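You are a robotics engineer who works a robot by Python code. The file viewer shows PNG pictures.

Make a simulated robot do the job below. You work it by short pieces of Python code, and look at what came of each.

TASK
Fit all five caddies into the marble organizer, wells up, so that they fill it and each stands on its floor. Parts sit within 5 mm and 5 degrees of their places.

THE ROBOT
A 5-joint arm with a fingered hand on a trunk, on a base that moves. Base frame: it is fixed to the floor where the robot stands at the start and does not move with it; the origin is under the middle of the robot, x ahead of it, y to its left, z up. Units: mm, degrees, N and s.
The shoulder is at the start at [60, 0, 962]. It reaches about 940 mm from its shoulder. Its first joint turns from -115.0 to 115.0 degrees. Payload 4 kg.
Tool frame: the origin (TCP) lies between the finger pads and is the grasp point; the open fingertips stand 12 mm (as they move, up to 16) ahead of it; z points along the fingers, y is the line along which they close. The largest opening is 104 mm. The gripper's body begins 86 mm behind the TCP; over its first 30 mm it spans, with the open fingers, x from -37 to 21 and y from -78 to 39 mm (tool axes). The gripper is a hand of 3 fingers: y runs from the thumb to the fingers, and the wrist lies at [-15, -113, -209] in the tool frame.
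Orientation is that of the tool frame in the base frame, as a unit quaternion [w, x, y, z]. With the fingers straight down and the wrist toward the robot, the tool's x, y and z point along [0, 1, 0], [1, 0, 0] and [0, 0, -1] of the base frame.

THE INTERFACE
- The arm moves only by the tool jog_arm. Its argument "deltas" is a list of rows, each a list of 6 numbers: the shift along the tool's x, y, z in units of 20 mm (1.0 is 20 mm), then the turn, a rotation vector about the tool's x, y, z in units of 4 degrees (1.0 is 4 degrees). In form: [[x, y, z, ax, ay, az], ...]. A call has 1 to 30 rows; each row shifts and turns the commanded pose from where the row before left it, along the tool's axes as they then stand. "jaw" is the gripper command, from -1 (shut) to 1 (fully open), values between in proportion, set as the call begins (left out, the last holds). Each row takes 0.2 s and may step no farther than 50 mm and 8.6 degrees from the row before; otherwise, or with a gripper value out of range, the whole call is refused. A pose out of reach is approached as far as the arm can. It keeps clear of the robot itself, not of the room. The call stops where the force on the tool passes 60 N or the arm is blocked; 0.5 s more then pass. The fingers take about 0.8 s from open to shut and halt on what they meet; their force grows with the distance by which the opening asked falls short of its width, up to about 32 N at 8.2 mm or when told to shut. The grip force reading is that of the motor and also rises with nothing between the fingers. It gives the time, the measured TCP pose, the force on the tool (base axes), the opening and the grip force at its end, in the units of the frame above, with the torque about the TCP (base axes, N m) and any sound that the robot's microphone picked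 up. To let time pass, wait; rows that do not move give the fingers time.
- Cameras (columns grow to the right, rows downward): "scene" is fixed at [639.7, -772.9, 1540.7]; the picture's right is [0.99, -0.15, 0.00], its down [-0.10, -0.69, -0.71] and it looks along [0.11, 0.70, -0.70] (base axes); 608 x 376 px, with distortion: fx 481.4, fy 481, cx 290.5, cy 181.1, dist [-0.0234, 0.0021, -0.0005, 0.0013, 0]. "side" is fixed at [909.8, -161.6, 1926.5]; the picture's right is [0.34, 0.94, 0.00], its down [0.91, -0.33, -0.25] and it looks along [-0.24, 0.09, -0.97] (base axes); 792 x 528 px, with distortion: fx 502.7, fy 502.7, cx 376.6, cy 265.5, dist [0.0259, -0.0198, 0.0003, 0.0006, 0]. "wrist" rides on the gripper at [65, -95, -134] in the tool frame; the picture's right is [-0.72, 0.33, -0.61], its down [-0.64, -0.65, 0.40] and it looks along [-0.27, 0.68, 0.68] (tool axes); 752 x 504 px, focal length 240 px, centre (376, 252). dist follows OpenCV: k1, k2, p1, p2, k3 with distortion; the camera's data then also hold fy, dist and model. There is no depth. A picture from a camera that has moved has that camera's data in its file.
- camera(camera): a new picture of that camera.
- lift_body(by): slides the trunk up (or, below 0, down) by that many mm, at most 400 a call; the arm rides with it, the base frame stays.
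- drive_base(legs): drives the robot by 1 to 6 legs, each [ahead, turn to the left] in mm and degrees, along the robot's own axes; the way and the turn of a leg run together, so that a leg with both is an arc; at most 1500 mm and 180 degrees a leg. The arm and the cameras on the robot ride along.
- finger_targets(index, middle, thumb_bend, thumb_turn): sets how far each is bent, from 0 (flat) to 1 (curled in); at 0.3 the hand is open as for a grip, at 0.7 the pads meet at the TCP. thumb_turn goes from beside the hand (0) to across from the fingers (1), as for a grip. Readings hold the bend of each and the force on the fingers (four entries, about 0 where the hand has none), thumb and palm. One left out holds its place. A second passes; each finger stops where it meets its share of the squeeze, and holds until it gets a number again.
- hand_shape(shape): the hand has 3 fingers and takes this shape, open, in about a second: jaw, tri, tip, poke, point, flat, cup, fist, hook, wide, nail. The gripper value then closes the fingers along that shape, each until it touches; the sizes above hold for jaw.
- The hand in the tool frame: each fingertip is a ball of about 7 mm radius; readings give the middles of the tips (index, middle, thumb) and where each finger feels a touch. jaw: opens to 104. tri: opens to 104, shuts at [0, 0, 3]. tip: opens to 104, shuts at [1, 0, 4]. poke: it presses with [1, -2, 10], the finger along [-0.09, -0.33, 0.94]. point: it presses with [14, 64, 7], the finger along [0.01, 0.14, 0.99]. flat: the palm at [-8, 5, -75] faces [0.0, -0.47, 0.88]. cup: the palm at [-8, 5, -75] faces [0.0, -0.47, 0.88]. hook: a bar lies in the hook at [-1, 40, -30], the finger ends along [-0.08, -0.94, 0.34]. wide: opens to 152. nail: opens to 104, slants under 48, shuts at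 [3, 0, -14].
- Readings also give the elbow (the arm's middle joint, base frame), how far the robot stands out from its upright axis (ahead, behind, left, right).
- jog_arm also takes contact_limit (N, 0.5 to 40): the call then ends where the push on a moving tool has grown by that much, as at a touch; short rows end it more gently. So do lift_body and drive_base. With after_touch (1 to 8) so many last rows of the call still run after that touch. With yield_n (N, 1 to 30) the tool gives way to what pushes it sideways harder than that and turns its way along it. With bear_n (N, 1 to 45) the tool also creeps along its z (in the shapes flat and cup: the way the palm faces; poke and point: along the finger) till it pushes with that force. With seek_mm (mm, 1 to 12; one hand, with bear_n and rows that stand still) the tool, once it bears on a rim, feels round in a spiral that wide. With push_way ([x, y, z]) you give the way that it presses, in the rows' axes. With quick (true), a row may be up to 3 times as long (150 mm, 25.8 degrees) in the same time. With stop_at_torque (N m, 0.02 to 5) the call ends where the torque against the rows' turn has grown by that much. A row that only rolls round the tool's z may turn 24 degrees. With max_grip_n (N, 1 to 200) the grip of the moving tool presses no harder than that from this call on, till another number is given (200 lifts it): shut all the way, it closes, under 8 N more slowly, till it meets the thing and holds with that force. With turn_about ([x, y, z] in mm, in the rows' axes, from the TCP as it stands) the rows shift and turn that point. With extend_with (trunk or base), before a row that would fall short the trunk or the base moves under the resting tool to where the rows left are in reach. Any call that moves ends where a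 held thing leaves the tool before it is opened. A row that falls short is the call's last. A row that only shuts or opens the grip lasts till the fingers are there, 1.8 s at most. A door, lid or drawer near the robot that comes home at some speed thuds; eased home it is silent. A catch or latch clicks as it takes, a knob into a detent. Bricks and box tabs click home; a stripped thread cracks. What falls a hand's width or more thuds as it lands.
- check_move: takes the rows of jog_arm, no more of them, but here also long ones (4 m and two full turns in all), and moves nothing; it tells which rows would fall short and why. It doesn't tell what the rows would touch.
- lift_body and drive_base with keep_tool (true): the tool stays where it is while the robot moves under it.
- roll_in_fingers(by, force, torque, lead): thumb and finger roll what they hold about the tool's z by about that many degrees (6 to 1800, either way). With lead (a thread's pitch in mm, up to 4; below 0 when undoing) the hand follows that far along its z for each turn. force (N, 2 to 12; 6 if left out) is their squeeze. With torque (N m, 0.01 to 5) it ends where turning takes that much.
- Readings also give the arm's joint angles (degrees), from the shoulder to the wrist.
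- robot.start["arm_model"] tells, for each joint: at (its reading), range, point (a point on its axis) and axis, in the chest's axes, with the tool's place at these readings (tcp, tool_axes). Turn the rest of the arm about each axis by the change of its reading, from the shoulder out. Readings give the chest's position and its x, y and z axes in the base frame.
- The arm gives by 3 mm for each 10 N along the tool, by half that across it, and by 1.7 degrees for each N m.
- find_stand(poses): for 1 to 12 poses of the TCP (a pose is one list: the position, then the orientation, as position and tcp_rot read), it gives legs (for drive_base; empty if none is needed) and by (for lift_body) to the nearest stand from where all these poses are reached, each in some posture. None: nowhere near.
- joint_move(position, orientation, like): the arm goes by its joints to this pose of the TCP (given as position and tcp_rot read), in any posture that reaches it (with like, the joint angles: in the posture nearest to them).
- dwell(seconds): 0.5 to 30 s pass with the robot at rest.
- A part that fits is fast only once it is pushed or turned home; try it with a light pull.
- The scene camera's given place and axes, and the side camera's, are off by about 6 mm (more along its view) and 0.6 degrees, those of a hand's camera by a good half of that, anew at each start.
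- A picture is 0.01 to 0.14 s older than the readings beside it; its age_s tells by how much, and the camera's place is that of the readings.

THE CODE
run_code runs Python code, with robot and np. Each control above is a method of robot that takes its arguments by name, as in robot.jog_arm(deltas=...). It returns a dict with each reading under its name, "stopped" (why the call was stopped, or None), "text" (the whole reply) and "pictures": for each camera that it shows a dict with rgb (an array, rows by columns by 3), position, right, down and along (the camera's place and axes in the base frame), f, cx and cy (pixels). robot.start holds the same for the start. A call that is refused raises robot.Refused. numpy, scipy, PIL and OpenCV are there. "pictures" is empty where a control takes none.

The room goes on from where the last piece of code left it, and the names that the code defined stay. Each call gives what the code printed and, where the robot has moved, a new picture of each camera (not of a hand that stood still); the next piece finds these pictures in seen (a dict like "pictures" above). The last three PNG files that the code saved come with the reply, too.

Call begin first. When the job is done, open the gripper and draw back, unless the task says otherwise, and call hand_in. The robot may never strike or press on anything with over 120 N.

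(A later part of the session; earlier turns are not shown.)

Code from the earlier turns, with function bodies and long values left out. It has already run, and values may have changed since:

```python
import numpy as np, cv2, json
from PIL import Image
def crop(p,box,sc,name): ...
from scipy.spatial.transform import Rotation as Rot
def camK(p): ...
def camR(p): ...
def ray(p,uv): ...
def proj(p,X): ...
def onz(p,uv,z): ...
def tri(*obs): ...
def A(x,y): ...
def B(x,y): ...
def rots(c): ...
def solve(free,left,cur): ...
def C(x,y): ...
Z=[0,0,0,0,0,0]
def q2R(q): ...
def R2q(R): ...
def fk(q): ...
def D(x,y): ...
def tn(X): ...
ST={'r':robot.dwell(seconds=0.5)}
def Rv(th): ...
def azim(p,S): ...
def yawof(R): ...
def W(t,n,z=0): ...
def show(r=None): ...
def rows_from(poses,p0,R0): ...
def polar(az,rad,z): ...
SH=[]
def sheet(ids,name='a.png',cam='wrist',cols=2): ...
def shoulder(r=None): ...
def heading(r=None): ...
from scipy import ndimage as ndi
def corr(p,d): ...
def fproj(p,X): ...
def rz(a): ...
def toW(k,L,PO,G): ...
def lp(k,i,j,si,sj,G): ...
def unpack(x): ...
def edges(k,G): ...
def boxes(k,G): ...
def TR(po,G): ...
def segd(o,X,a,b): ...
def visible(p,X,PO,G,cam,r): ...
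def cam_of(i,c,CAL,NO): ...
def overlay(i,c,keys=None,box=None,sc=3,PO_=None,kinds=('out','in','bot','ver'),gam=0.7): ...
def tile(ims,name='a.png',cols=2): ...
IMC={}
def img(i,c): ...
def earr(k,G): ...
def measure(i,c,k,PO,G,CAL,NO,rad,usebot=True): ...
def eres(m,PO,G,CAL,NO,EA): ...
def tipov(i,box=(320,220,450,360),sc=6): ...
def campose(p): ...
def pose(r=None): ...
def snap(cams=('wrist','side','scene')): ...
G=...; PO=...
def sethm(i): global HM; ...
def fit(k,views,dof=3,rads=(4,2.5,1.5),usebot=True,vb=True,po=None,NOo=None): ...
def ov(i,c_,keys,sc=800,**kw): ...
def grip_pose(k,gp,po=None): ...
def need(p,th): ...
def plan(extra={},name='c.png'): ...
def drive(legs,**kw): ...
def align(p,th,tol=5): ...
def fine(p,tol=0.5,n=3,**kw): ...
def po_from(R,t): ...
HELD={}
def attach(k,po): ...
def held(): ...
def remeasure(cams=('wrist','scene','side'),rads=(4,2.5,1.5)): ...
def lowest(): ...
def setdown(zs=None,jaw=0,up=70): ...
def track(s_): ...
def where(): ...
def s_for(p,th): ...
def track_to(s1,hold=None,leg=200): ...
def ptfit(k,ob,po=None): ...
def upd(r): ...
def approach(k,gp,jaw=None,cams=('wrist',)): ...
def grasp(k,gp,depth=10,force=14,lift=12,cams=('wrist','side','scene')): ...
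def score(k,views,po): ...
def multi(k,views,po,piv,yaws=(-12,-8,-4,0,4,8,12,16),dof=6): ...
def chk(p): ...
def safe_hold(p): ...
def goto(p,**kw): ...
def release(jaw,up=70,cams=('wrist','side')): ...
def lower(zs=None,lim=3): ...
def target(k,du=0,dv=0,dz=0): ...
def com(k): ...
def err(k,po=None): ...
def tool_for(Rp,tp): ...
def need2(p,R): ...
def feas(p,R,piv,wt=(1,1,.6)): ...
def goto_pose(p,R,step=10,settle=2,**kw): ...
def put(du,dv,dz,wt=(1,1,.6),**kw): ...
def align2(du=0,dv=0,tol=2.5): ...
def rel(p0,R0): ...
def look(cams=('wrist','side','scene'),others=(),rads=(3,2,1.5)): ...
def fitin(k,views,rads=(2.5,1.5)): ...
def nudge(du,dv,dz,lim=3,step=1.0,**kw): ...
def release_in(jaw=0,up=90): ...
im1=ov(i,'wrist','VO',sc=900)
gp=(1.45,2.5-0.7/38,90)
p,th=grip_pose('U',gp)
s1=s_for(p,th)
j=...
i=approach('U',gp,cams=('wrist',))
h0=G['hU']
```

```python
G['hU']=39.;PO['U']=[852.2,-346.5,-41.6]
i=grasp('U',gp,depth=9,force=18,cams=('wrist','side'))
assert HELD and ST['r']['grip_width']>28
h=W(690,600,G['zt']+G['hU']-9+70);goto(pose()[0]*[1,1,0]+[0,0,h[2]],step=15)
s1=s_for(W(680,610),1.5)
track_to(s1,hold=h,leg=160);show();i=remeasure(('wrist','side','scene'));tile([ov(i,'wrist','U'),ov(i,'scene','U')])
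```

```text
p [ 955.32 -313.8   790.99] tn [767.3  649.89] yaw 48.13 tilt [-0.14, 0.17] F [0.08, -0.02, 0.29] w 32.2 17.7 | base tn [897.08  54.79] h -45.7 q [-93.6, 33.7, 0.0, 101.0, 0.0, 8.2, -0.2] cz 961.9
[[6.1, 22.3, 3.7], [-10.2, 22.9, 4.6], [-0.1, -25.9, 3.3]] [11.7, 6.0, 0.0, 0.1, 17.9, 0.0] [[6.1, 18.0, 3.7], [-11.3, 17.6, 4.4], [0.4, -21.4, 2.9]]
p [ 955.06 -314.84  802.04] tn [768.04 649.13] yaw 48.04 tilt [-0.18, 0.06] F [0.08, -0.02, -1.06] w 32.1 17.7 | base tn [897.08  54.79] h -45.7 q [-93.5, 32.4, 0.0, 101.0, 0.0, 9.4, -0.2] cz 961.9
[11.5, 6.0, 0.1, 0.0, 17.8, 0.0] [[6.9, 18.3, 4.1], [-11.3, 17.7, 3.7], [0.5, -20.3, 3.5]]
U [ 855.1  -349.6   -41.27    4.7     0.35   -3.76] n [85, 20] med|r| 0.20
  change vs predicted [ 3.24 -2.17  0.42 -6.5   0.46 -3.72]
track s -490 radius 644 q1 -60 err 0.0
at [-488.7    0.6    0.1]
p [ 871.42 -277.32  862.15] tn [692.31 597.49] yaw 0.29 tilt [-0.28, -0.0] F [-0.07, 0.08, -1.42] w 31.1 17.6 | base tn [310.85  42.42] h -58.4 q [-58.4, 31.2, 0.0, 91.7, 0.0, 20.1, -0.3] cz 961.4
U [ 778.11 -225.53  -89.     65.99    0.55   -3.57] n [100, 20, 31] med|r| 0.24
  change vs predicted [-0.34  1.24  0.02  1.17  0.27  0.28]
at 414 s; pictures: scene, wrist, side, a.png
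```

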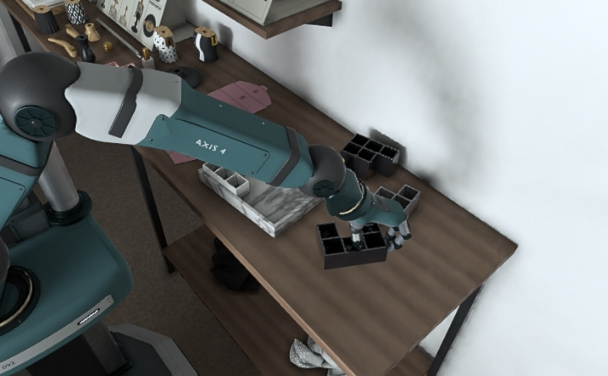

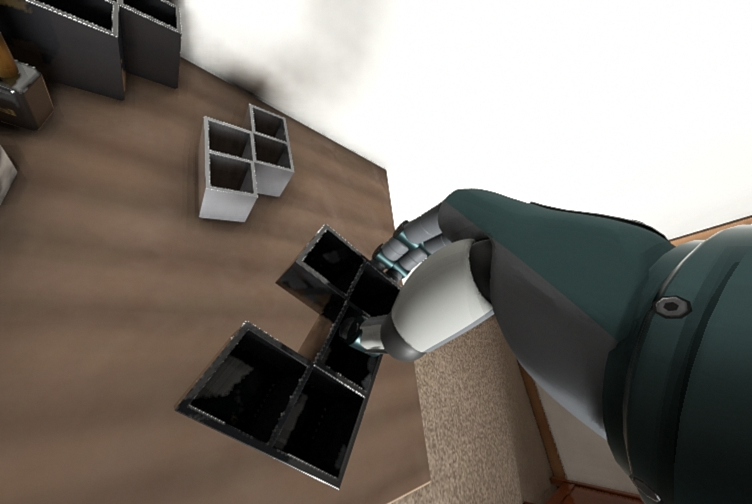

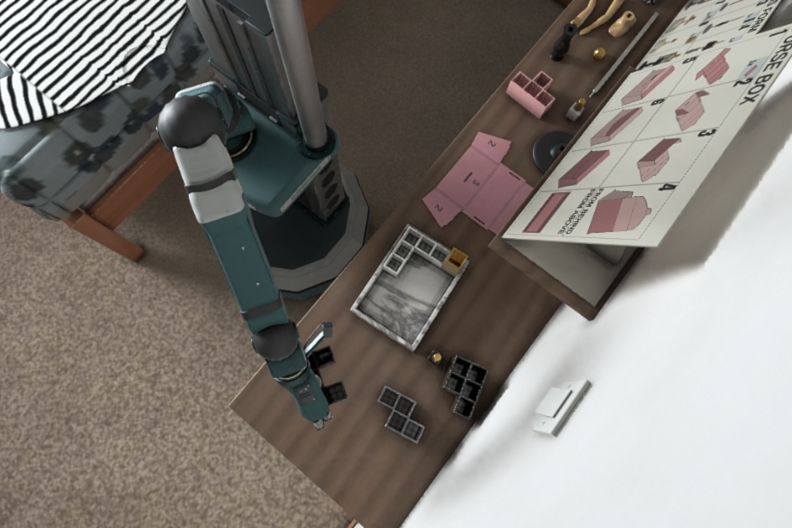

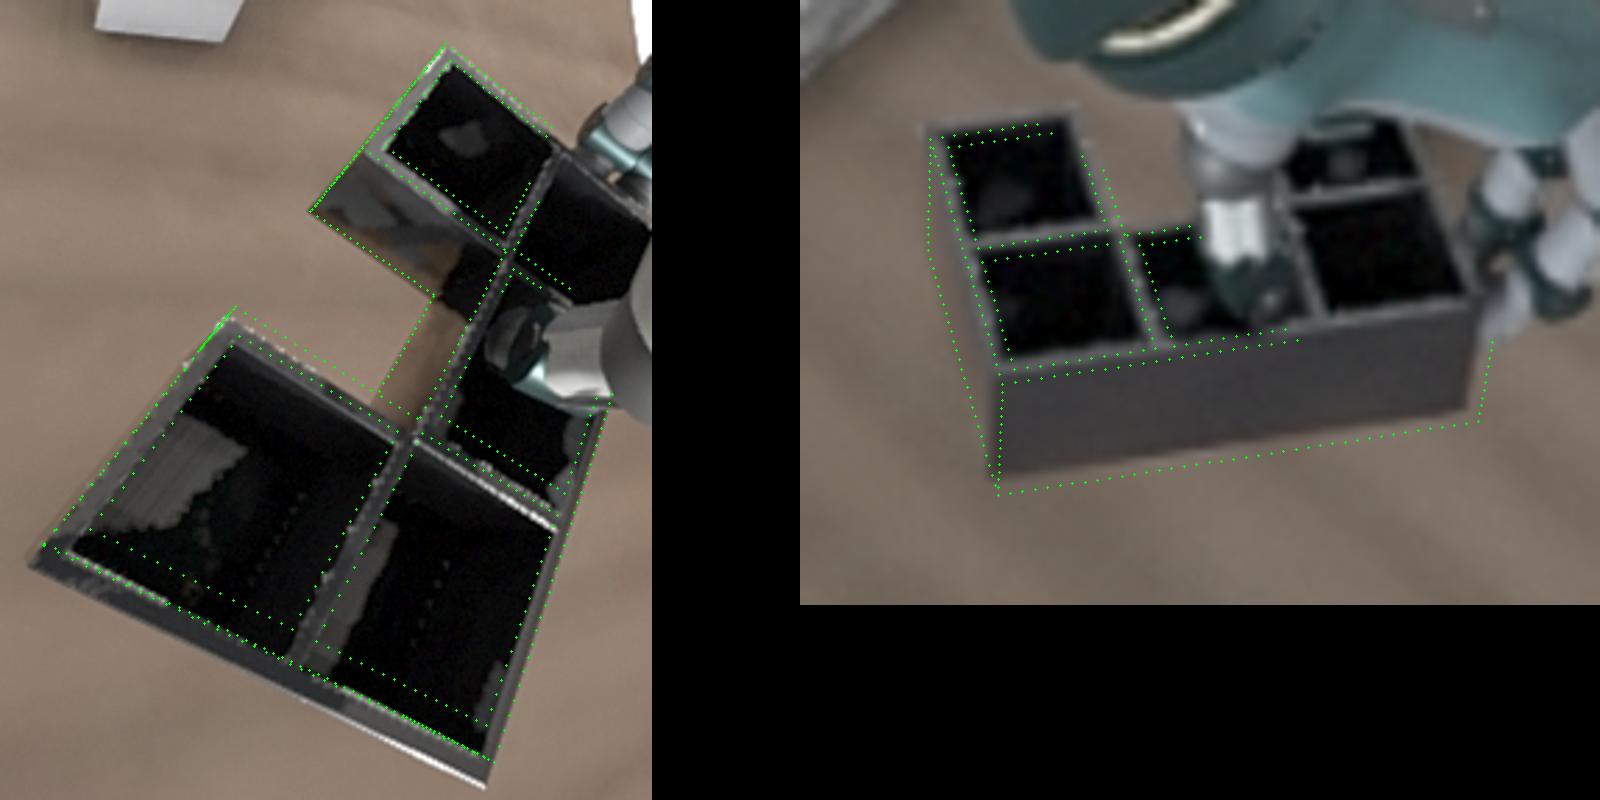

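```python
_measure=measure
def measure(i,c_,k,*a,**kw):
    if k in 'UP':
        key=(i,c_);keep=img(i,c_)
        if (i,c_,'k') not in IMC:
            I=SH[i][c_]['rgb'].astype(np.float32);I=np.minimum(I,105.);IMC[(i,c_,'k')]=ndi.gaussian_filter(I,(.5,.5,0))*1.5
        IMC[key]=IMC[(i,c_,'k')]
        try: return _measure(i,c_,k,*a,**kw)
        finally: IMC[key]=keep
    return _measure(i,c_,k,*a,**kw)
rng=np.random.default_rng(0)
def robust(k,views,po,n=10,st=2.,sr=1.2,dof=6,usebot=True):
    po=(list(po)+[0,0,0])[:6];R,t=TR(po,G);cm=R@(com(k)+[0,0,G['h'+k]])+t;out=[]
    for j in range(n):
        w=rng.normal(0,sr,3)*(j>0);d=rng.normal(0,st,3)*(j>0)
        if dof==3: w[:2]=0;d[2]=0
        M=Rot.from_rotvec(np.radians(w)).as_matrix();q=po_from(M@R,cm+M@(t-cm)+d)
        q=fit(k,views,dof=dof,rads=(4,2.5,1.5),vb=False,po=q[:dof],usebot=usebot);out.append((score(k,views,q),q))
    out.sort(key=lambda o:-o[0]);print(' scores',[round(o[0]) for o in out],np.round(out[0][1],2));return out[0][1]
vs=[(i,c_) for c_ in('wrist','side','scene')]
q=held();q=[q[0]-2,q[1]+2,q[2],q[3]+4,q[4],q[5]+2]
PO['U']=robust('U',vs,q);attach('U',PO['U']);tile([ov(i,'wrist','U'),ov(i,'scene','U')])
```

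```text
scores [78, 76, 76, 75, 75, 75, 58, 57, 54, 54] [ 775.8  -223.97  -89.55   68.08    1.21   -2.47]
at 414 s; pictures: a.png
```

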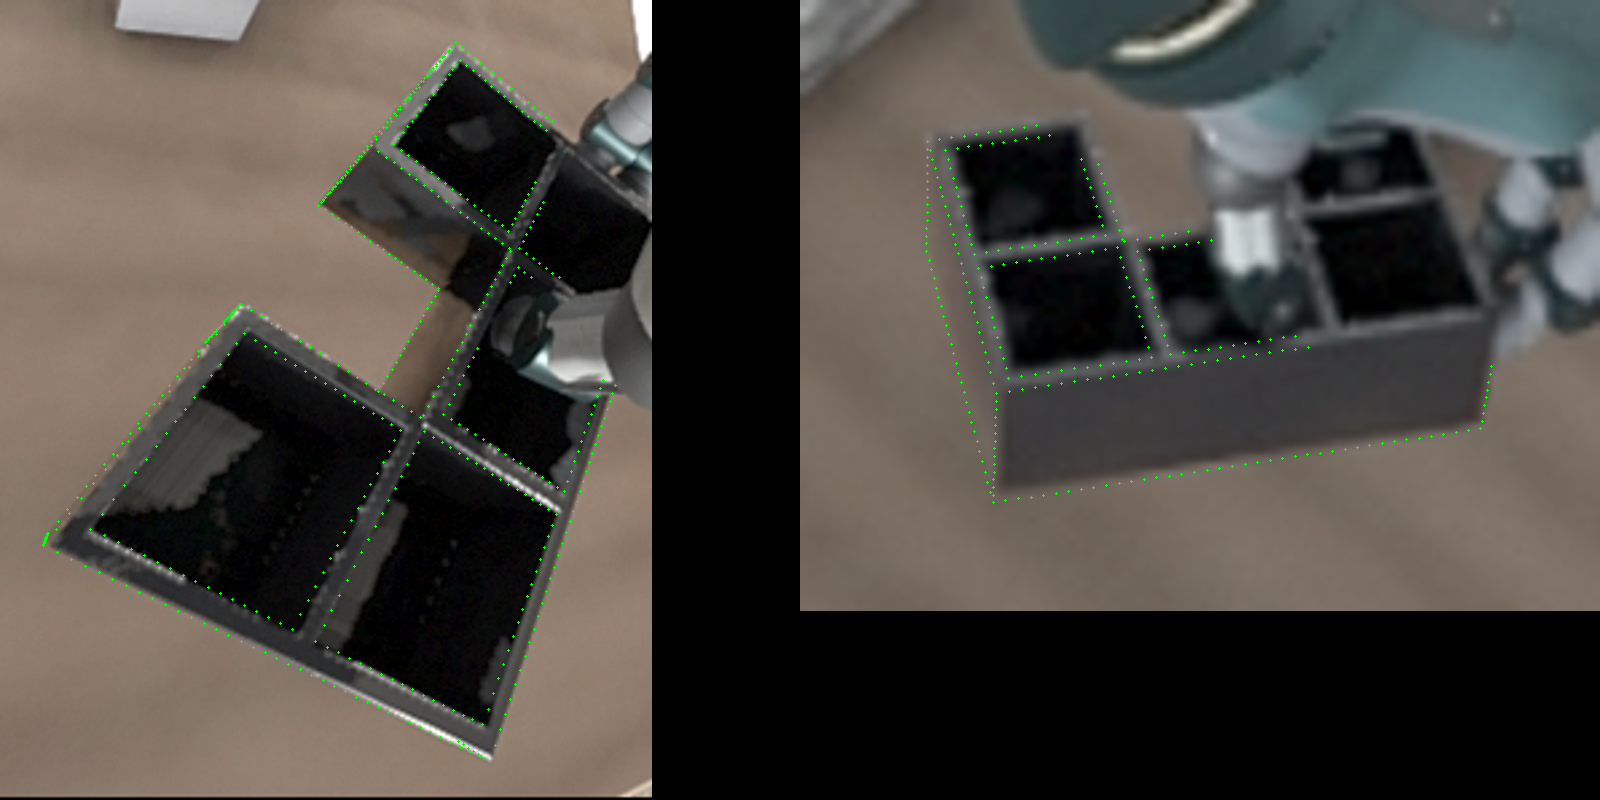

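```python
goto(W(680,610,pose()[0][2]));lower();i0=release(0,up=110,cams=('wrist','side','scene'))
gp=(1.5,1.5-2.3/38,180);p,th=grip_pose('U',gp);s1=s_for(p,th)
if track_to(s1,hold=W(680,590,900),leg=220):
    p,th=grip_pose('U',gp);align(p,th,tol=6);goto([p[0],p[1],900]);goto(p+[0,0,70]);i1=snap()
    vs=[(i0,'wrist'),(i0,'side'),(i0,'scene'),(i1,'wrist'),(i1,'side')]
    for hh in [36,37,38,39,40]:
        G['hU']=hh;q=fit('U',vs,vb=False);print(hh,np.round(q,2),[round(score('U',[v],q)) for v in vs])
    G['hU']=38;PO['U']=robust('U',vs,PO['U'],dof=3,n=5)
    tile([ov(i0,'wrist','U'),ov(i0,'scene','U'),ov(i1,'wrist','U'),ov(i1,'side','U')])
```

```text
STOPPED: stopped in row 9: the force on the tool changed by as much as was asked; the commanded pose now lies on the ro
p [ 877.32 -257.57  791.16] tn [678.57 612.85] yaw 1.77 tilt [0.1, -0.05] F [0.2, -0.2, 1.3] w 31.1 17.9 | base tn [310.85  42.42] h -58.4 q [-60.0, 38.3, 0.0, 92.7, 0.0, 12.0, 0.0] cz 961.4
lowest -2.4629588307299173
U [ 779.79 -206.05  -87.97    0.24   -0.65   -0.37] n [113, 23] med|r| 0.17
open 52.1 [0.1, 0.0, 0.1, 0.0, 0.0, 0.1]
U [ 779.91 -204.5   -88.18] n [169, 31, 114] med|r| 0.15
track s 430 radius 617 q1 -96 err 0.0
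at [431.4  -4.4  -0.4]
align rest [ -1.2 621.3]
36 [ 781.35 -202.89  -89.25] [40, 13, 43, 43, 19]
37 [ 780.9  -204.06  -88.49] [47, 12, 49, 49, 21]
38 [ 780.51 -204.42  -88.23] [60, 12, 54, 59, 20]
39 [ 780.18 -204.68  -88.1 ] [73, 11, 56, 64, 19]
40 [ 779.99 -204.69  -88.22] [78, 10, 56, 59, 18]
 scores [206, 205, 205, 204, 132] [ 780.6  -204.48  -88.17]
at 444 s; pictures: scene, wrist, side, a.png
```

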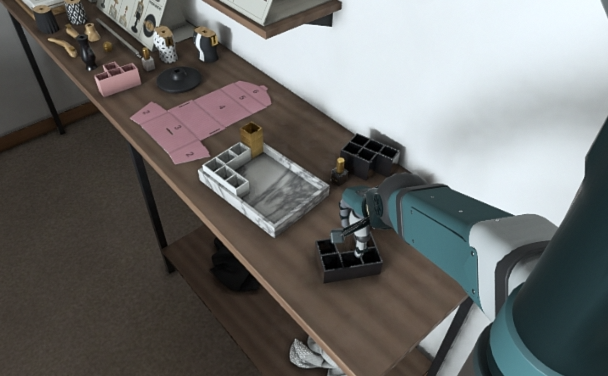

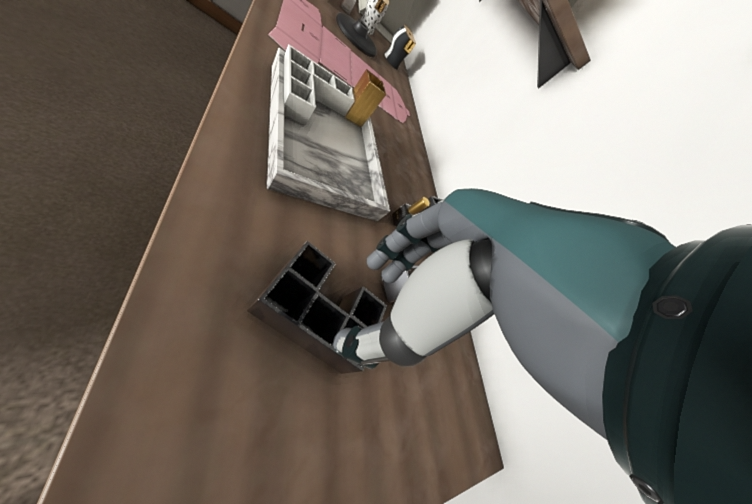

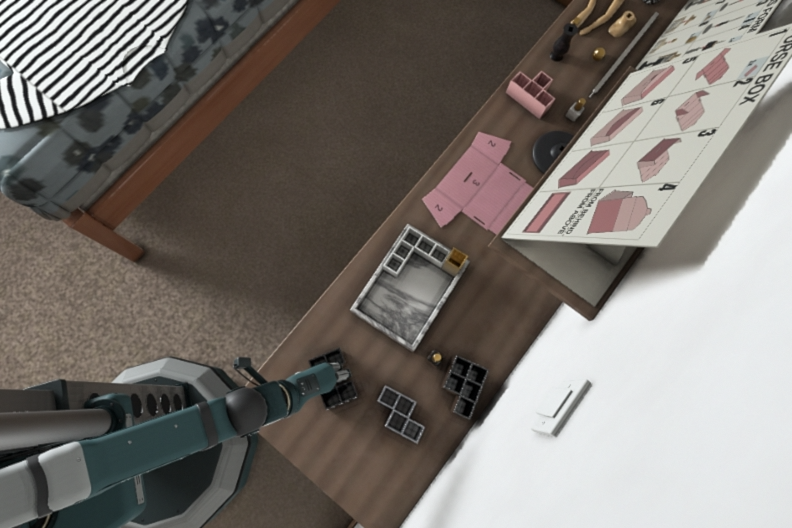

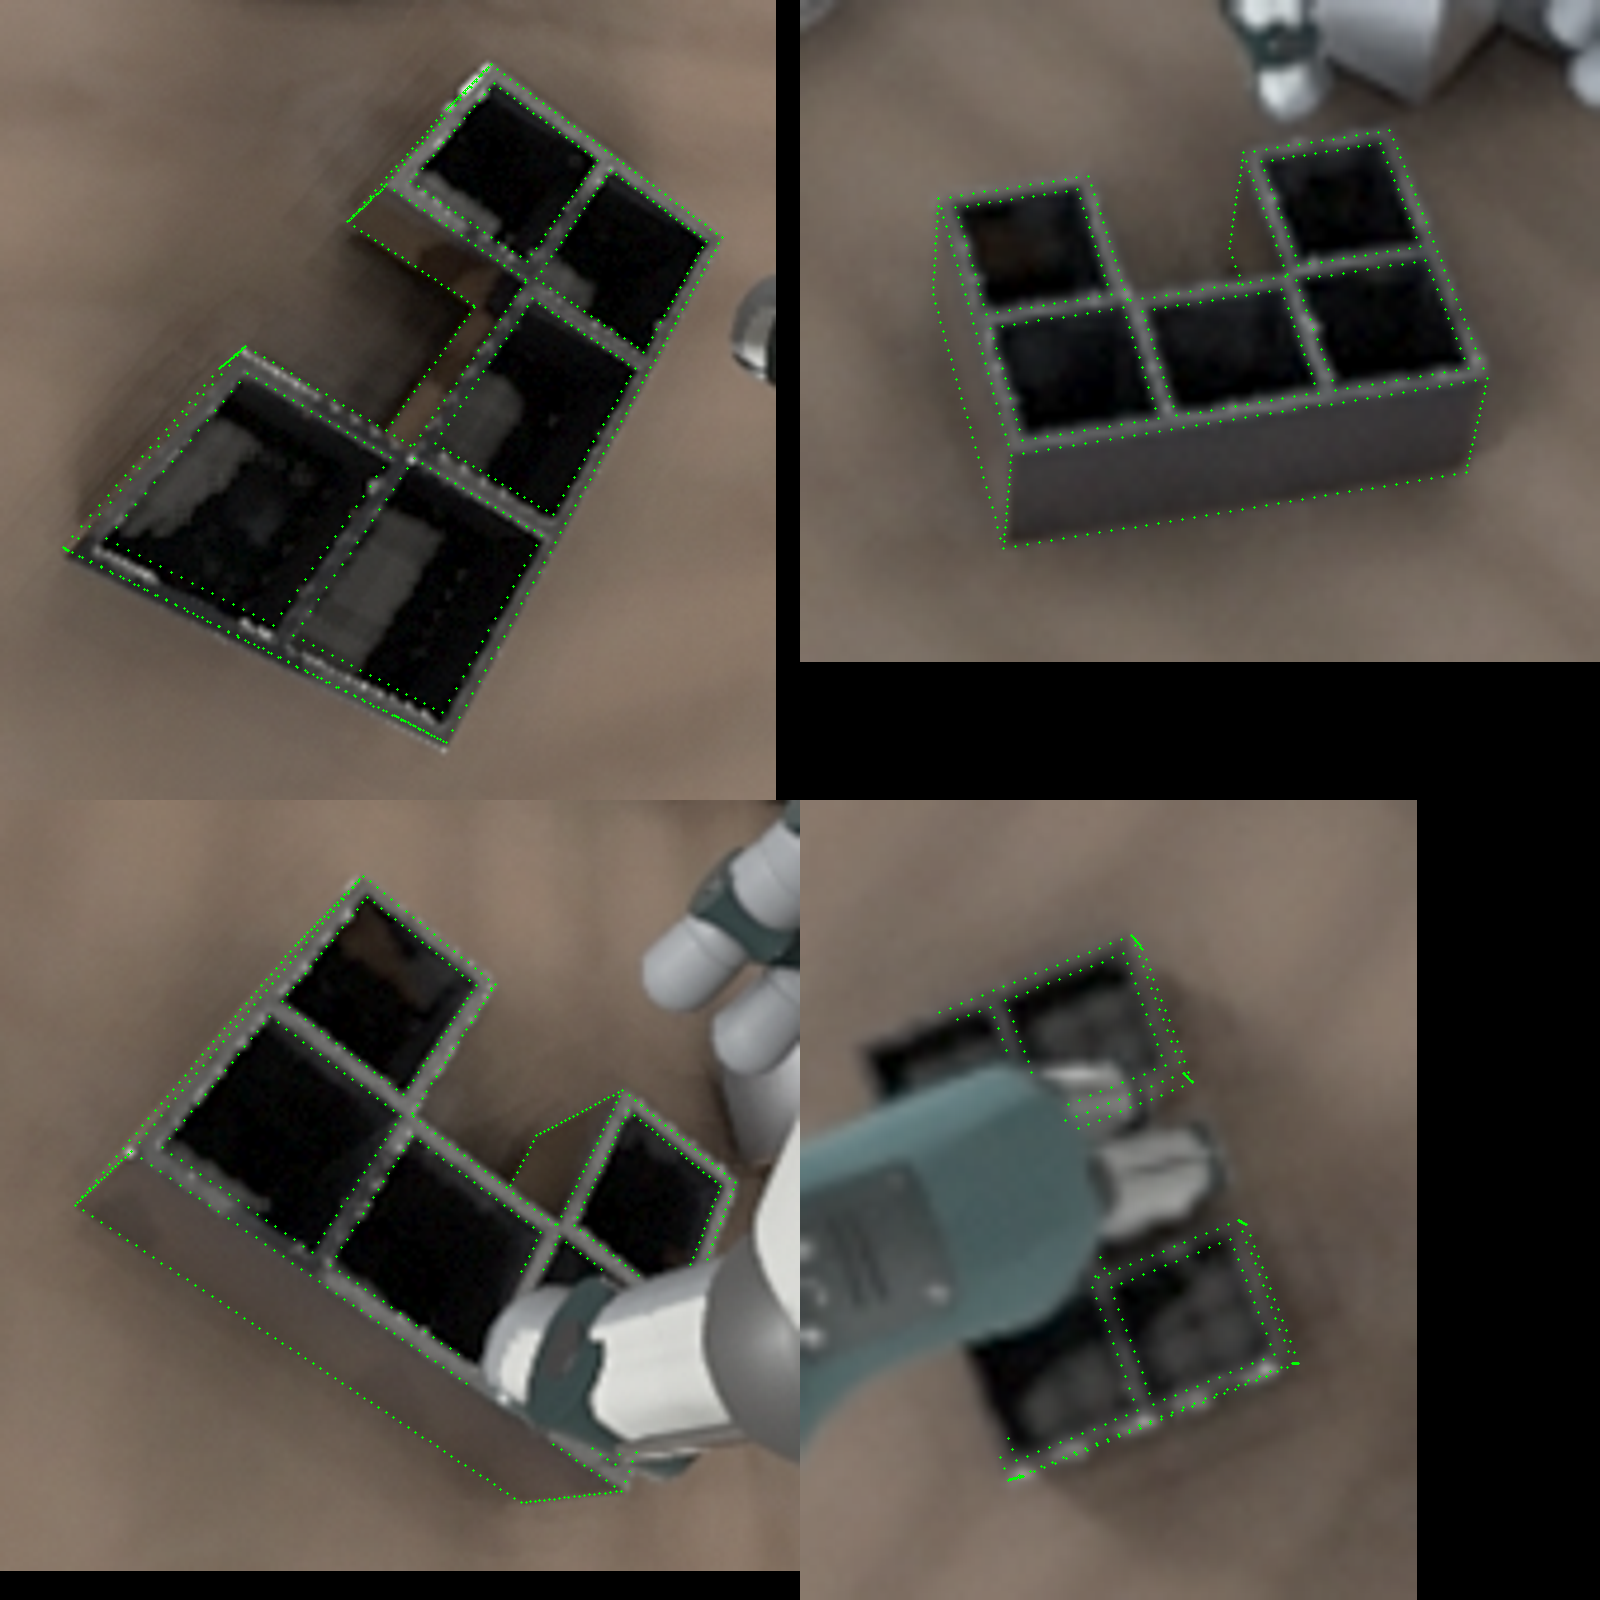

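```python
G['hU']=39.7;PO['U']=fit('U',vs)
p,th=grip_pose('U',gp);goto(p+[0,0,18],step=15);fine(p+[0,0,18],n=2);show();j=snap();q=fit('U',[(j,'wrist')]);print('score',score('U',[(j,'wrist')],PO['U']))
assert np.abs(np.array(q)-PO['U']).max()<2
i=grasp('U',gp,depth=7,force=18)
tile([ov(j,'wrist','U'),ov(i,'wrist','U'),ov(i,'scene','U'),ov(i,'side','U')])
```

```text
U [ 780.05 -204.61  -88.23] n [173, 31, 105, 136, 54] med|r| 0.15
p [ 837.12 -258.58  819.44] tn [658.39 578.07] yaw 91.77 tilt [-0.05, -0.1] F [-0.21, 0.47, 0.03] w 52.1 0.1 | base tn [1174.29  235.44] h -3.7 q [-95.7, 32.5, 0.0, 97.4, 0.0, 13.2, 0.0] cz 961.9
U [ 780.79 -205.24  -87.95] n [99] med|r| 0.16
score 21.773212684206303
p [ 834.88 -258.87  794.39] tn [657.46 576.01] yaw 92.29 tilt [-0.24, -0.08] F [-0.08, 0.01, 0.26] w 29.9 18.3 | base tn [1174.29  235.44] h -3.7 q [-95.9, 34.8, 0.0, 98.2, 0.0, 10.0, -0.2] cz 961.9
[[6.2, 20.1, 4.2], [-11.3, 21.2, 4.2], [0.3, -24.6, 3.4]] [11.8, 5.7, 0.0, 0.0, 17.3, 0.0] [[5.6, 16.8, 3.0], [-10.9, 17.0, 3.8], [0.7, -20.7, 2.8]]
p [ 834.04 -259.38  807.63] tn [657.46 575.02] yaw 92.19 tilt [-0.19, -0.08] F [-0.18, -0.04, -1.12] w 29.6 17.9 | base tn [1174.29  235.44] h -3.7 q [-95.8, 33.6, 0.0, 98.0, 0.0, 11.5, -0.3] cz 961.9
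[11.6, 5.5, 0.0, 0.0, 17.1, 0.1] [[5.4, 16.7, 4.5], [-10.6, 17.4, 3.7], [-0.6, -20.7, 2.5]]
U [ 780.44 -204.38  -88.46   11.95   -0.15    0.25] n [60, 32, 14] med|r| 0.14
  change vs predicted [ 1.17  0.64 -0.13 -1.34 -0.1   0.24]
at 454 s; pictures: scene, wrist, side, a.png
```

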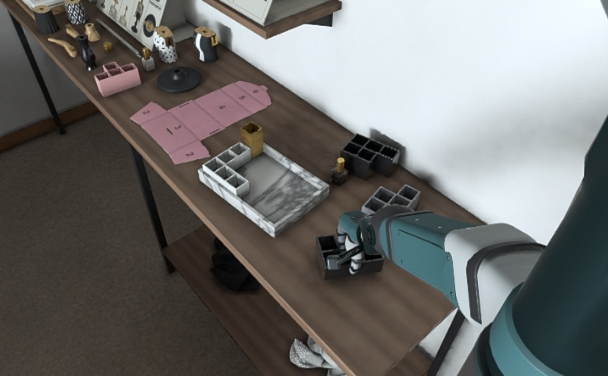

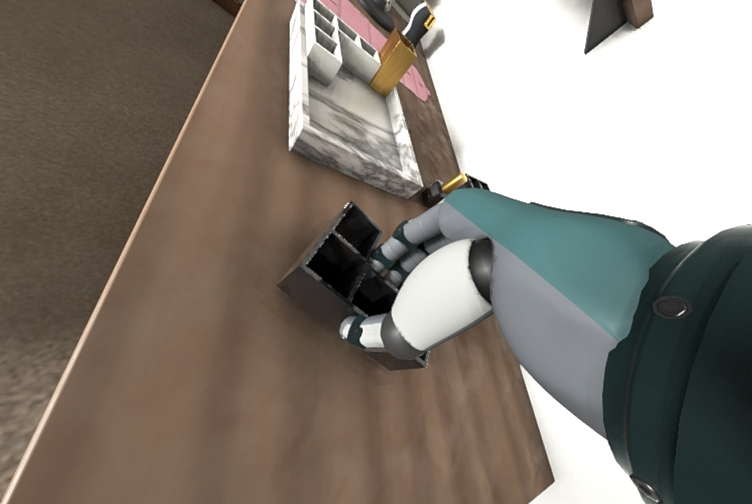

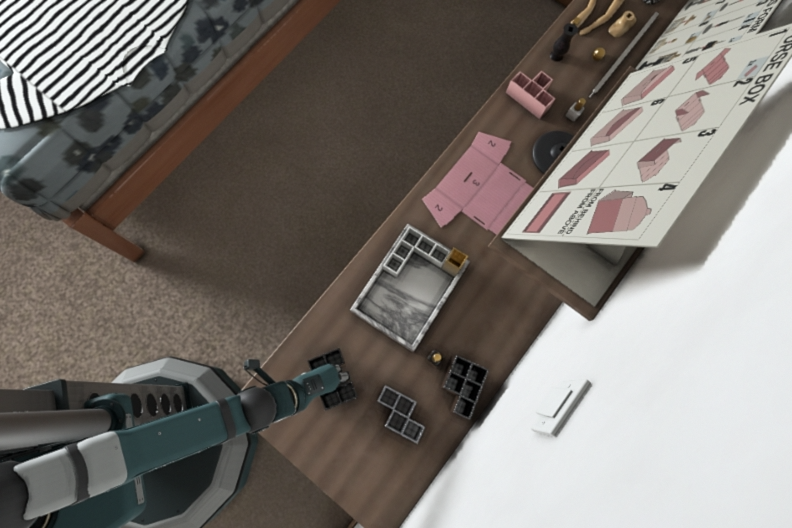

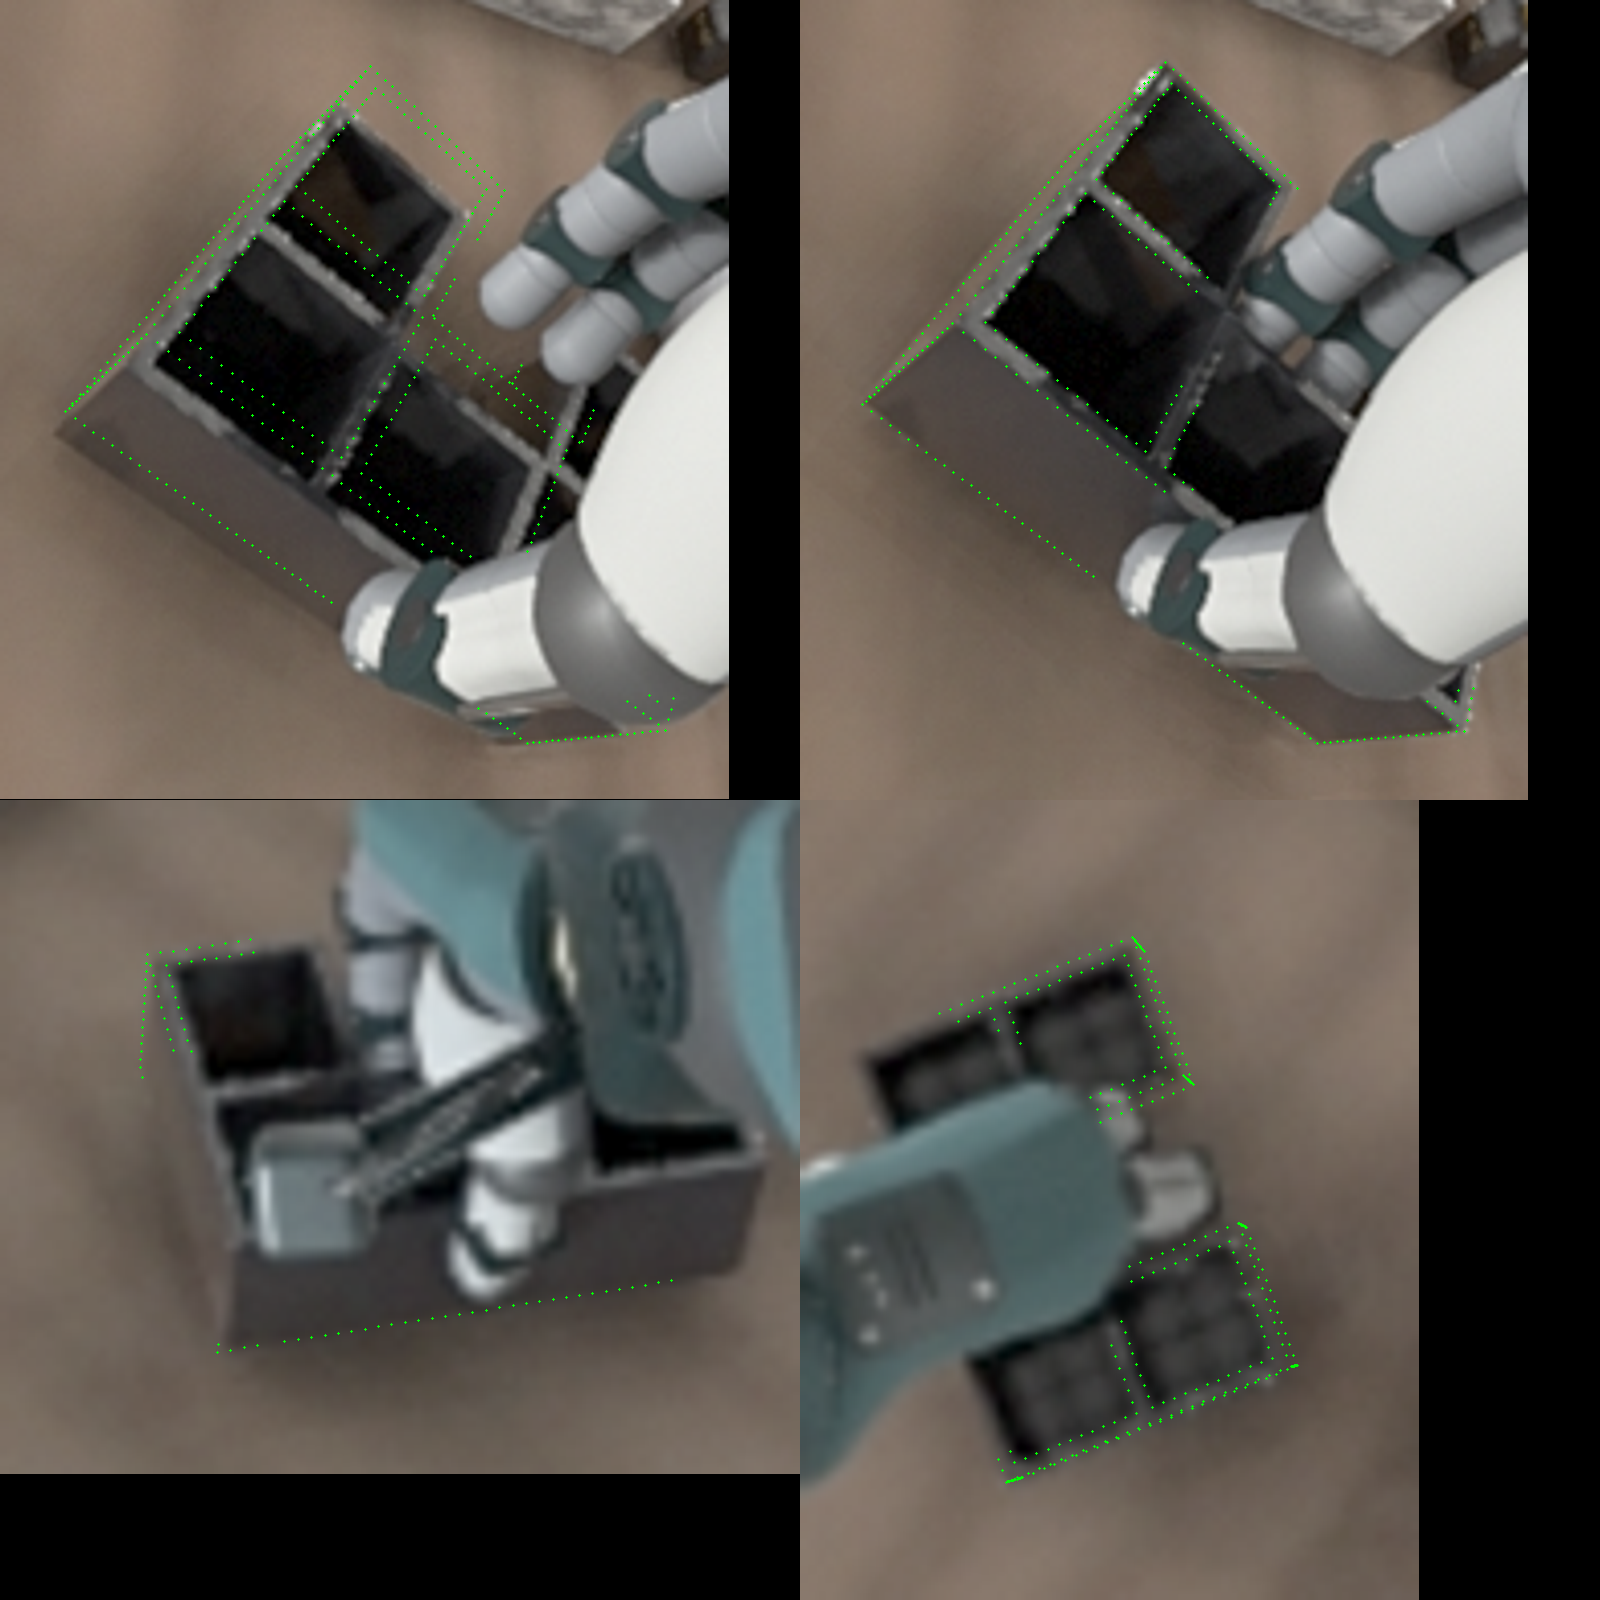

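```python
h=W(620,570,875);goto(pose()[0]*[1,1,0]+[0,0,h[2]],step=15)
p,R=tool_for(*target('U'));s1=s_for(p,yawof(R));print(tn(p))
track_to(s1,hold=h,leg=160)
goto([p[0],p[1],h[2]],step=20);align2();put(-0.5,5,45);show();i=look();tile([ov(i,'wrist','UVO',sc=900),ov(i,'scene','UVO',sc=900)])
```

```text
track s -362 radius 502 q1 -96 err 0.1
[429.76 542.47]
at [-362.3   -1.3    0.1]
align rest 0.6
p [692.26 -78.23 853.01] tn [428.9  548.99] yaw 37.53 tilt [-0.26, -0.14] F [-0.01, 0.28, -0.73] w 29.4 17.6 | base tn [433.39  44.38] h -58.6 q [-95.5, 13.5, 0.0, 120.6, 0.0, 9.0, -0.4] cz 961.2
U off: du -0.20 dv 6.67 dz 44.17 | about u 0.40 v -0.64 yaw 3.03
  organizer seen: wrist [-0.81 -0.05 -0.05] side [ 0.38 -0.17  0.09]
at 478 s; pictures: scene, wrist, side, a.png
```

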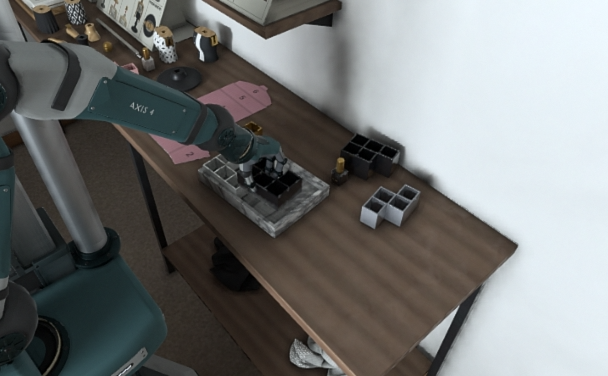

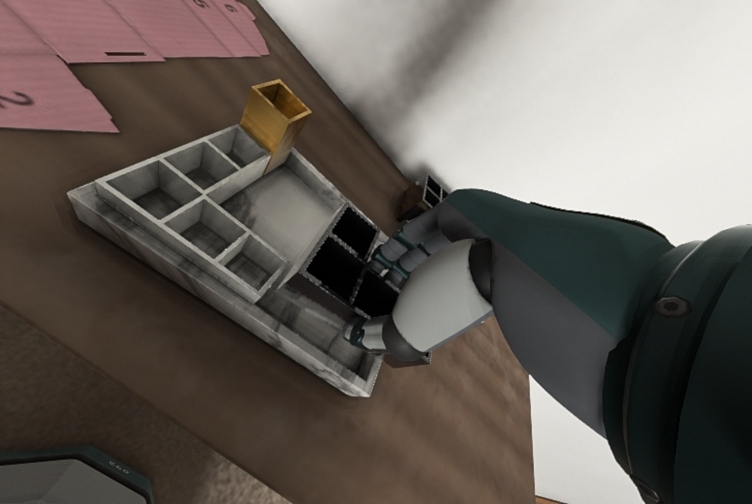

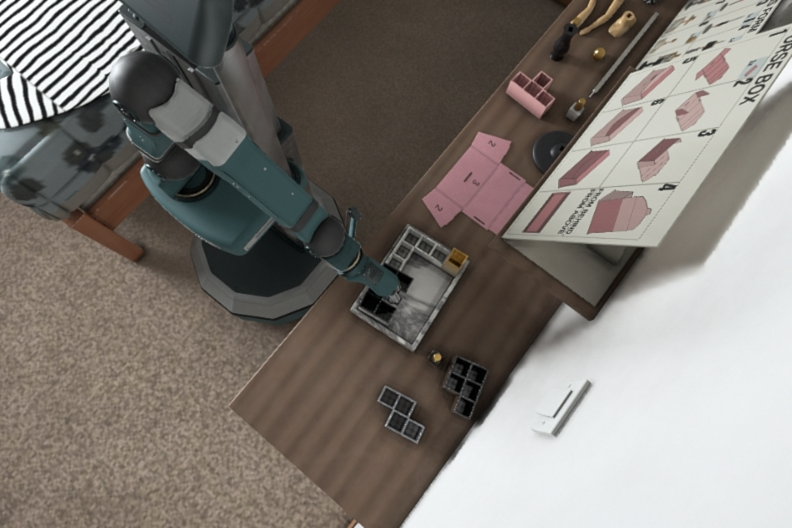

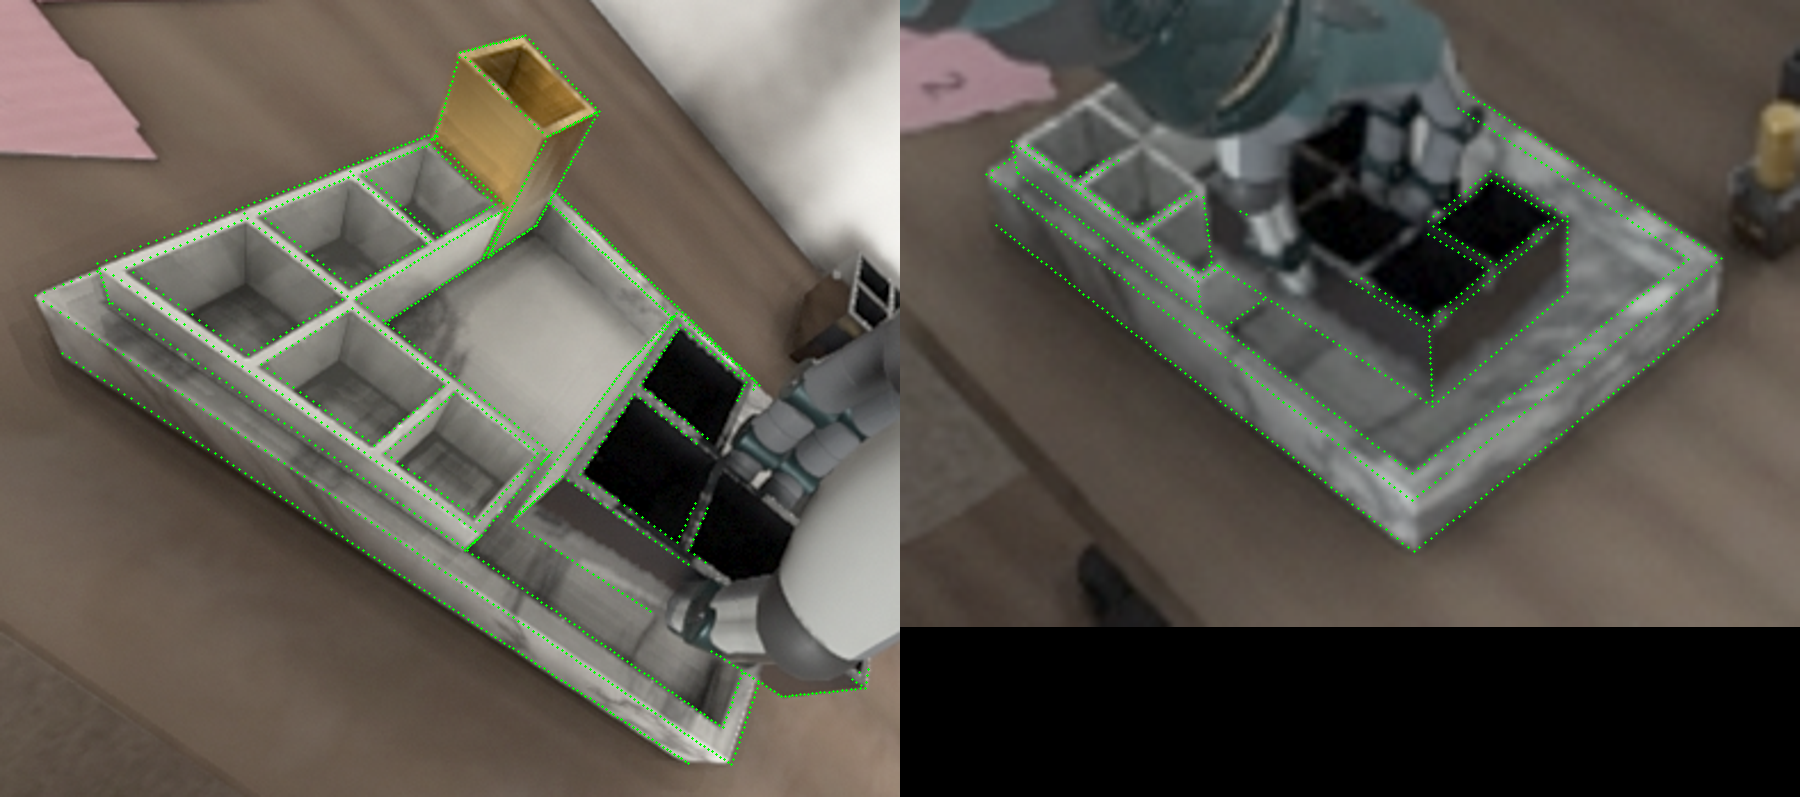

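```python
vs=[(i,c_) for c_ in('wrist','side','scene')]
PO['U']=robust('U',vs,PO['U'],n=6,st=1.2,sr=1);attach('U',PO['U']);err('U')
put(-0.5,5,55);align2();put(-0.5,5,40);show();print(ST['r']['fingertips'],ST['r'].get('touch'));i=look()
upd(robot.dwell(seconds=5));i=look();tile([ov(i,'wrist','U',sc=900),ov(i,'scene','U',sc=900),ov(i,'side','U',sc=600)],cols=3)
```

```text
scores [64, 64, 64, 64, 64, 63] [ 702.26   -3.16 -139.83   56.91    0.96    0.14]
U off: du 0.09 dv 6.68 dz 44.10 | about u 0.17 v -0.96 yaw 3.09
align rest 0.0
p [691.75 -77.61 848.9 ] tn [428.11 548.88] yaw 34.62 tilt [0.65, -0.38] F [-0.34, 0.1, -1.38] w 29.5 17.8 | base tn [420.65  42.94] h -58.4 q [-93.8, 13.9, 0.0, 121.1, 0.0, 8.4, 1.0] cz 962.1
[[6.4, 21.4, 4.2], [-12.0, 21.3, 4.7], [0.0, -24.8, 3.0]] [[5.9, 17.4, 3.6], [-11.5, 16.7, 2.6], [0.0, -20.1, 2.9]]
U off: du -0.58 dv 6.07 dz 39.29 | about u -0.20 v 0.21 yaw -2.70
  organizer seen: wrist [ 0.13  1.13 -0.13] side [ 0.39 -0.05  0.06]
U off: du -1.16 dv 6.08 dz 38.85 | about u -0.65 v 1.22 yaw -3.41
  organizer seen: wrist [ 0.15  1.23 -0.14] side [0.34 0.05 0.05]
at 486 s; pictures: scene, wrist, side
```

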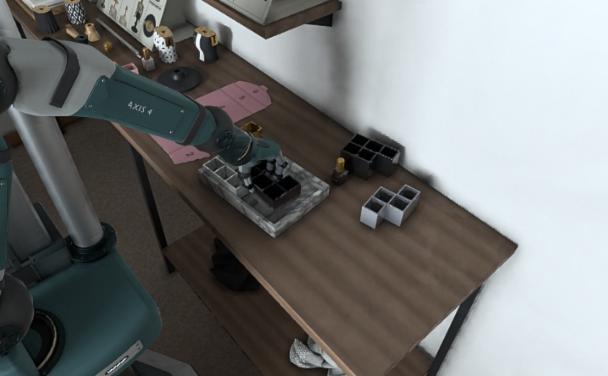

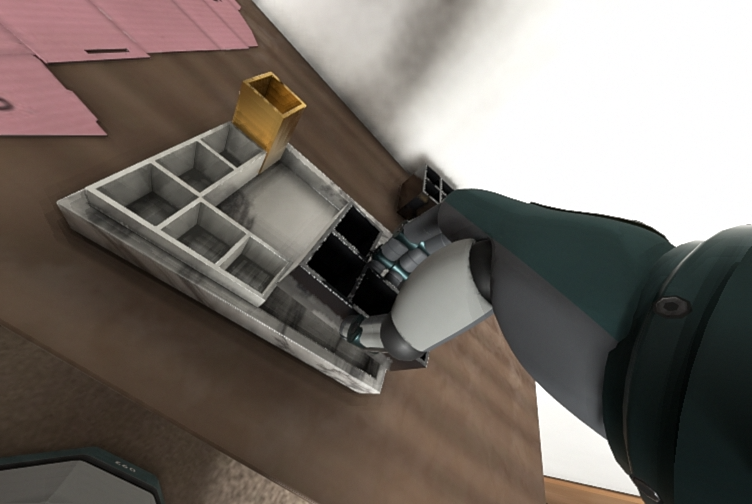

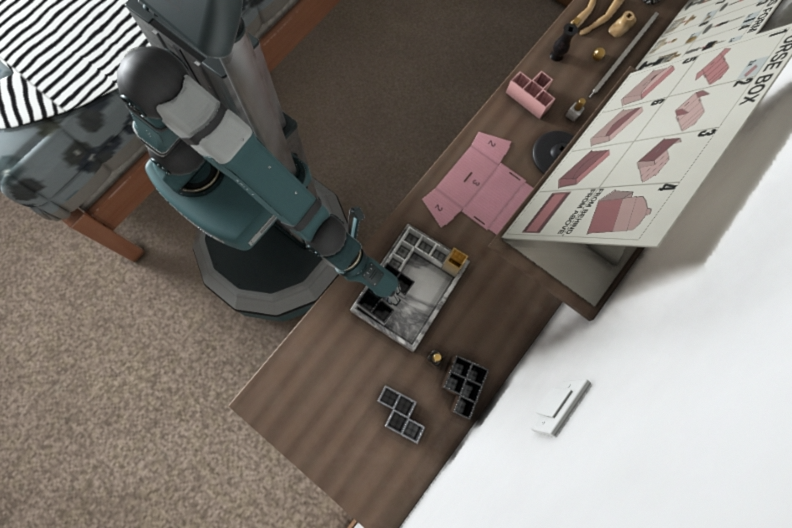

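```python
ims=[]
for n in range(10):
    r=upd(robot.dwell(seconds=1.0));j=snap();q=fit('U',[(j,'wrist'),(j,'scene')],dof=6,rads=(4,2.5,1.5),vb=False)
    print(r['time'],np.round(q[2:],2),r['bend'],r['finger forces'],r['fingertips'],r['grasp_force'])
    if n%3==0: ims.append(np.array(Image.fromarray((255*(SH[j]['wrist']['rgb']/255.)**.6).astype(np.uint8)).crop((260,180,450,390)).resize((760,840),Image.BICUBIC)))
tile(ims)
```

```text
487.3 [-146.15   54.27   -1.44   -0.25] [0.59, 0.59, 0.56, 1.0] [11.4, 4.8, 0.1, 0.1, 16.3, 0.0] [[6.4, 21.4, 4.2], [-10.9, 20.8, 4.1], [0.3, -25.2, 2.8]] 18.3
488.3 [-144.91   54.59   -1.56   -0.3 ] [0.6, 0.59, 0.56, 1.0] [10.9, 5.2, 0.0, 0.0, 16.2, 0.1] [[6.4, 21.4, 4.2], [-10.8, 22.3, 3.4], [-0.2, -24.9, 1.9]] 17.4
489.3 [-144.89   54.34   -1.49   -0.41] [0.6, 0.59, 0.56, 1.0] [11.0, 5.2, 0.0, 0.0, 16.2, 0.1] [[6.4, 21.4, 4.2], [-10.8, 22.3, 3.4], [-0.2, -24.9, 1.9]] 18.4
490.3 [-145.6    54.11   -1.26   -0.46] [0.59, 0.59, 0.57, 1.0] [10.9, 5.8, 0.0, 0.1, 16.6, 0.0] [[6.4, 21.4, 4.2], [-10.8, 22.3, 3.4], [-0.2, -24.9, 1.9]] 18.0
491.3 [-146.34   53.7    -1.09   -0.18] [0.59, 0.59, 0.57, 1.0] [10.8, 5.7, 0.0, 0.1, 16.5, 0.0] [[6.4, 21.4, 4.2], [-10.8, 22.3, 3.4], [-0.2, -24.9, 1.9]] 18.0
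492.3 [-146.33   53.79   -1.08   -0.21] [0.59, 0.59, 0.57, 1.0] [10.9, 5.7, 0.0, 0.0, 16.7, 0.0] [[6.4, 21.4, 4.2], [-10.8, 22.3, 3.4], [-0.2, -24.9, 1.9]] 18.4
493.3 [-145.18   53.44   -0.96   -0.59] [0.59, 0.59, 0.57, 1.0] [10.8, 6.5, 0.2, 0.1, 17.1, 0.1] [[6.4, 21.4, 4.2], [-10.8, 22.3, 3.4], [-0.3, -23.8, 2.9]] 18.2
494.3 [-145.19   53.39   -0.97   -0.63] [0.59, 0.59, 0.57, 1.0] [10.8, 6.4, 0.0, 0.1, 17.1, 0.0] [[6.4, 21.4, 4.2], [-10.8, 22.3, 3.4], [-0.3, -23.8, 2.9]] 18.5
495.3 [-145.18   53.38   -0.97   -0.62] [0.59, 0.59, 0.57, 1.0] [10.8, 6.5, 0.0, 0.1, 17.1, 0.1] [[6.4, 21.4, 4.2], [-10.8, 22.3, 3.4], [-0.3, -23.8, 2.9]] 18.1
496.3 [-146.3    53.29   -0.76   -0.84] [0.59, 0.59, 0.56, 1.0] [11.4, 5.9, 0.0, 0.1, 17.3, 0.0] [[6.4, 21.4, 4.2], [-10.8, 22.3, 3.4], [0.9, -24.4, 3.3]] 17.8
at 496 s; pictures: scene, wrist, side, a.png
```

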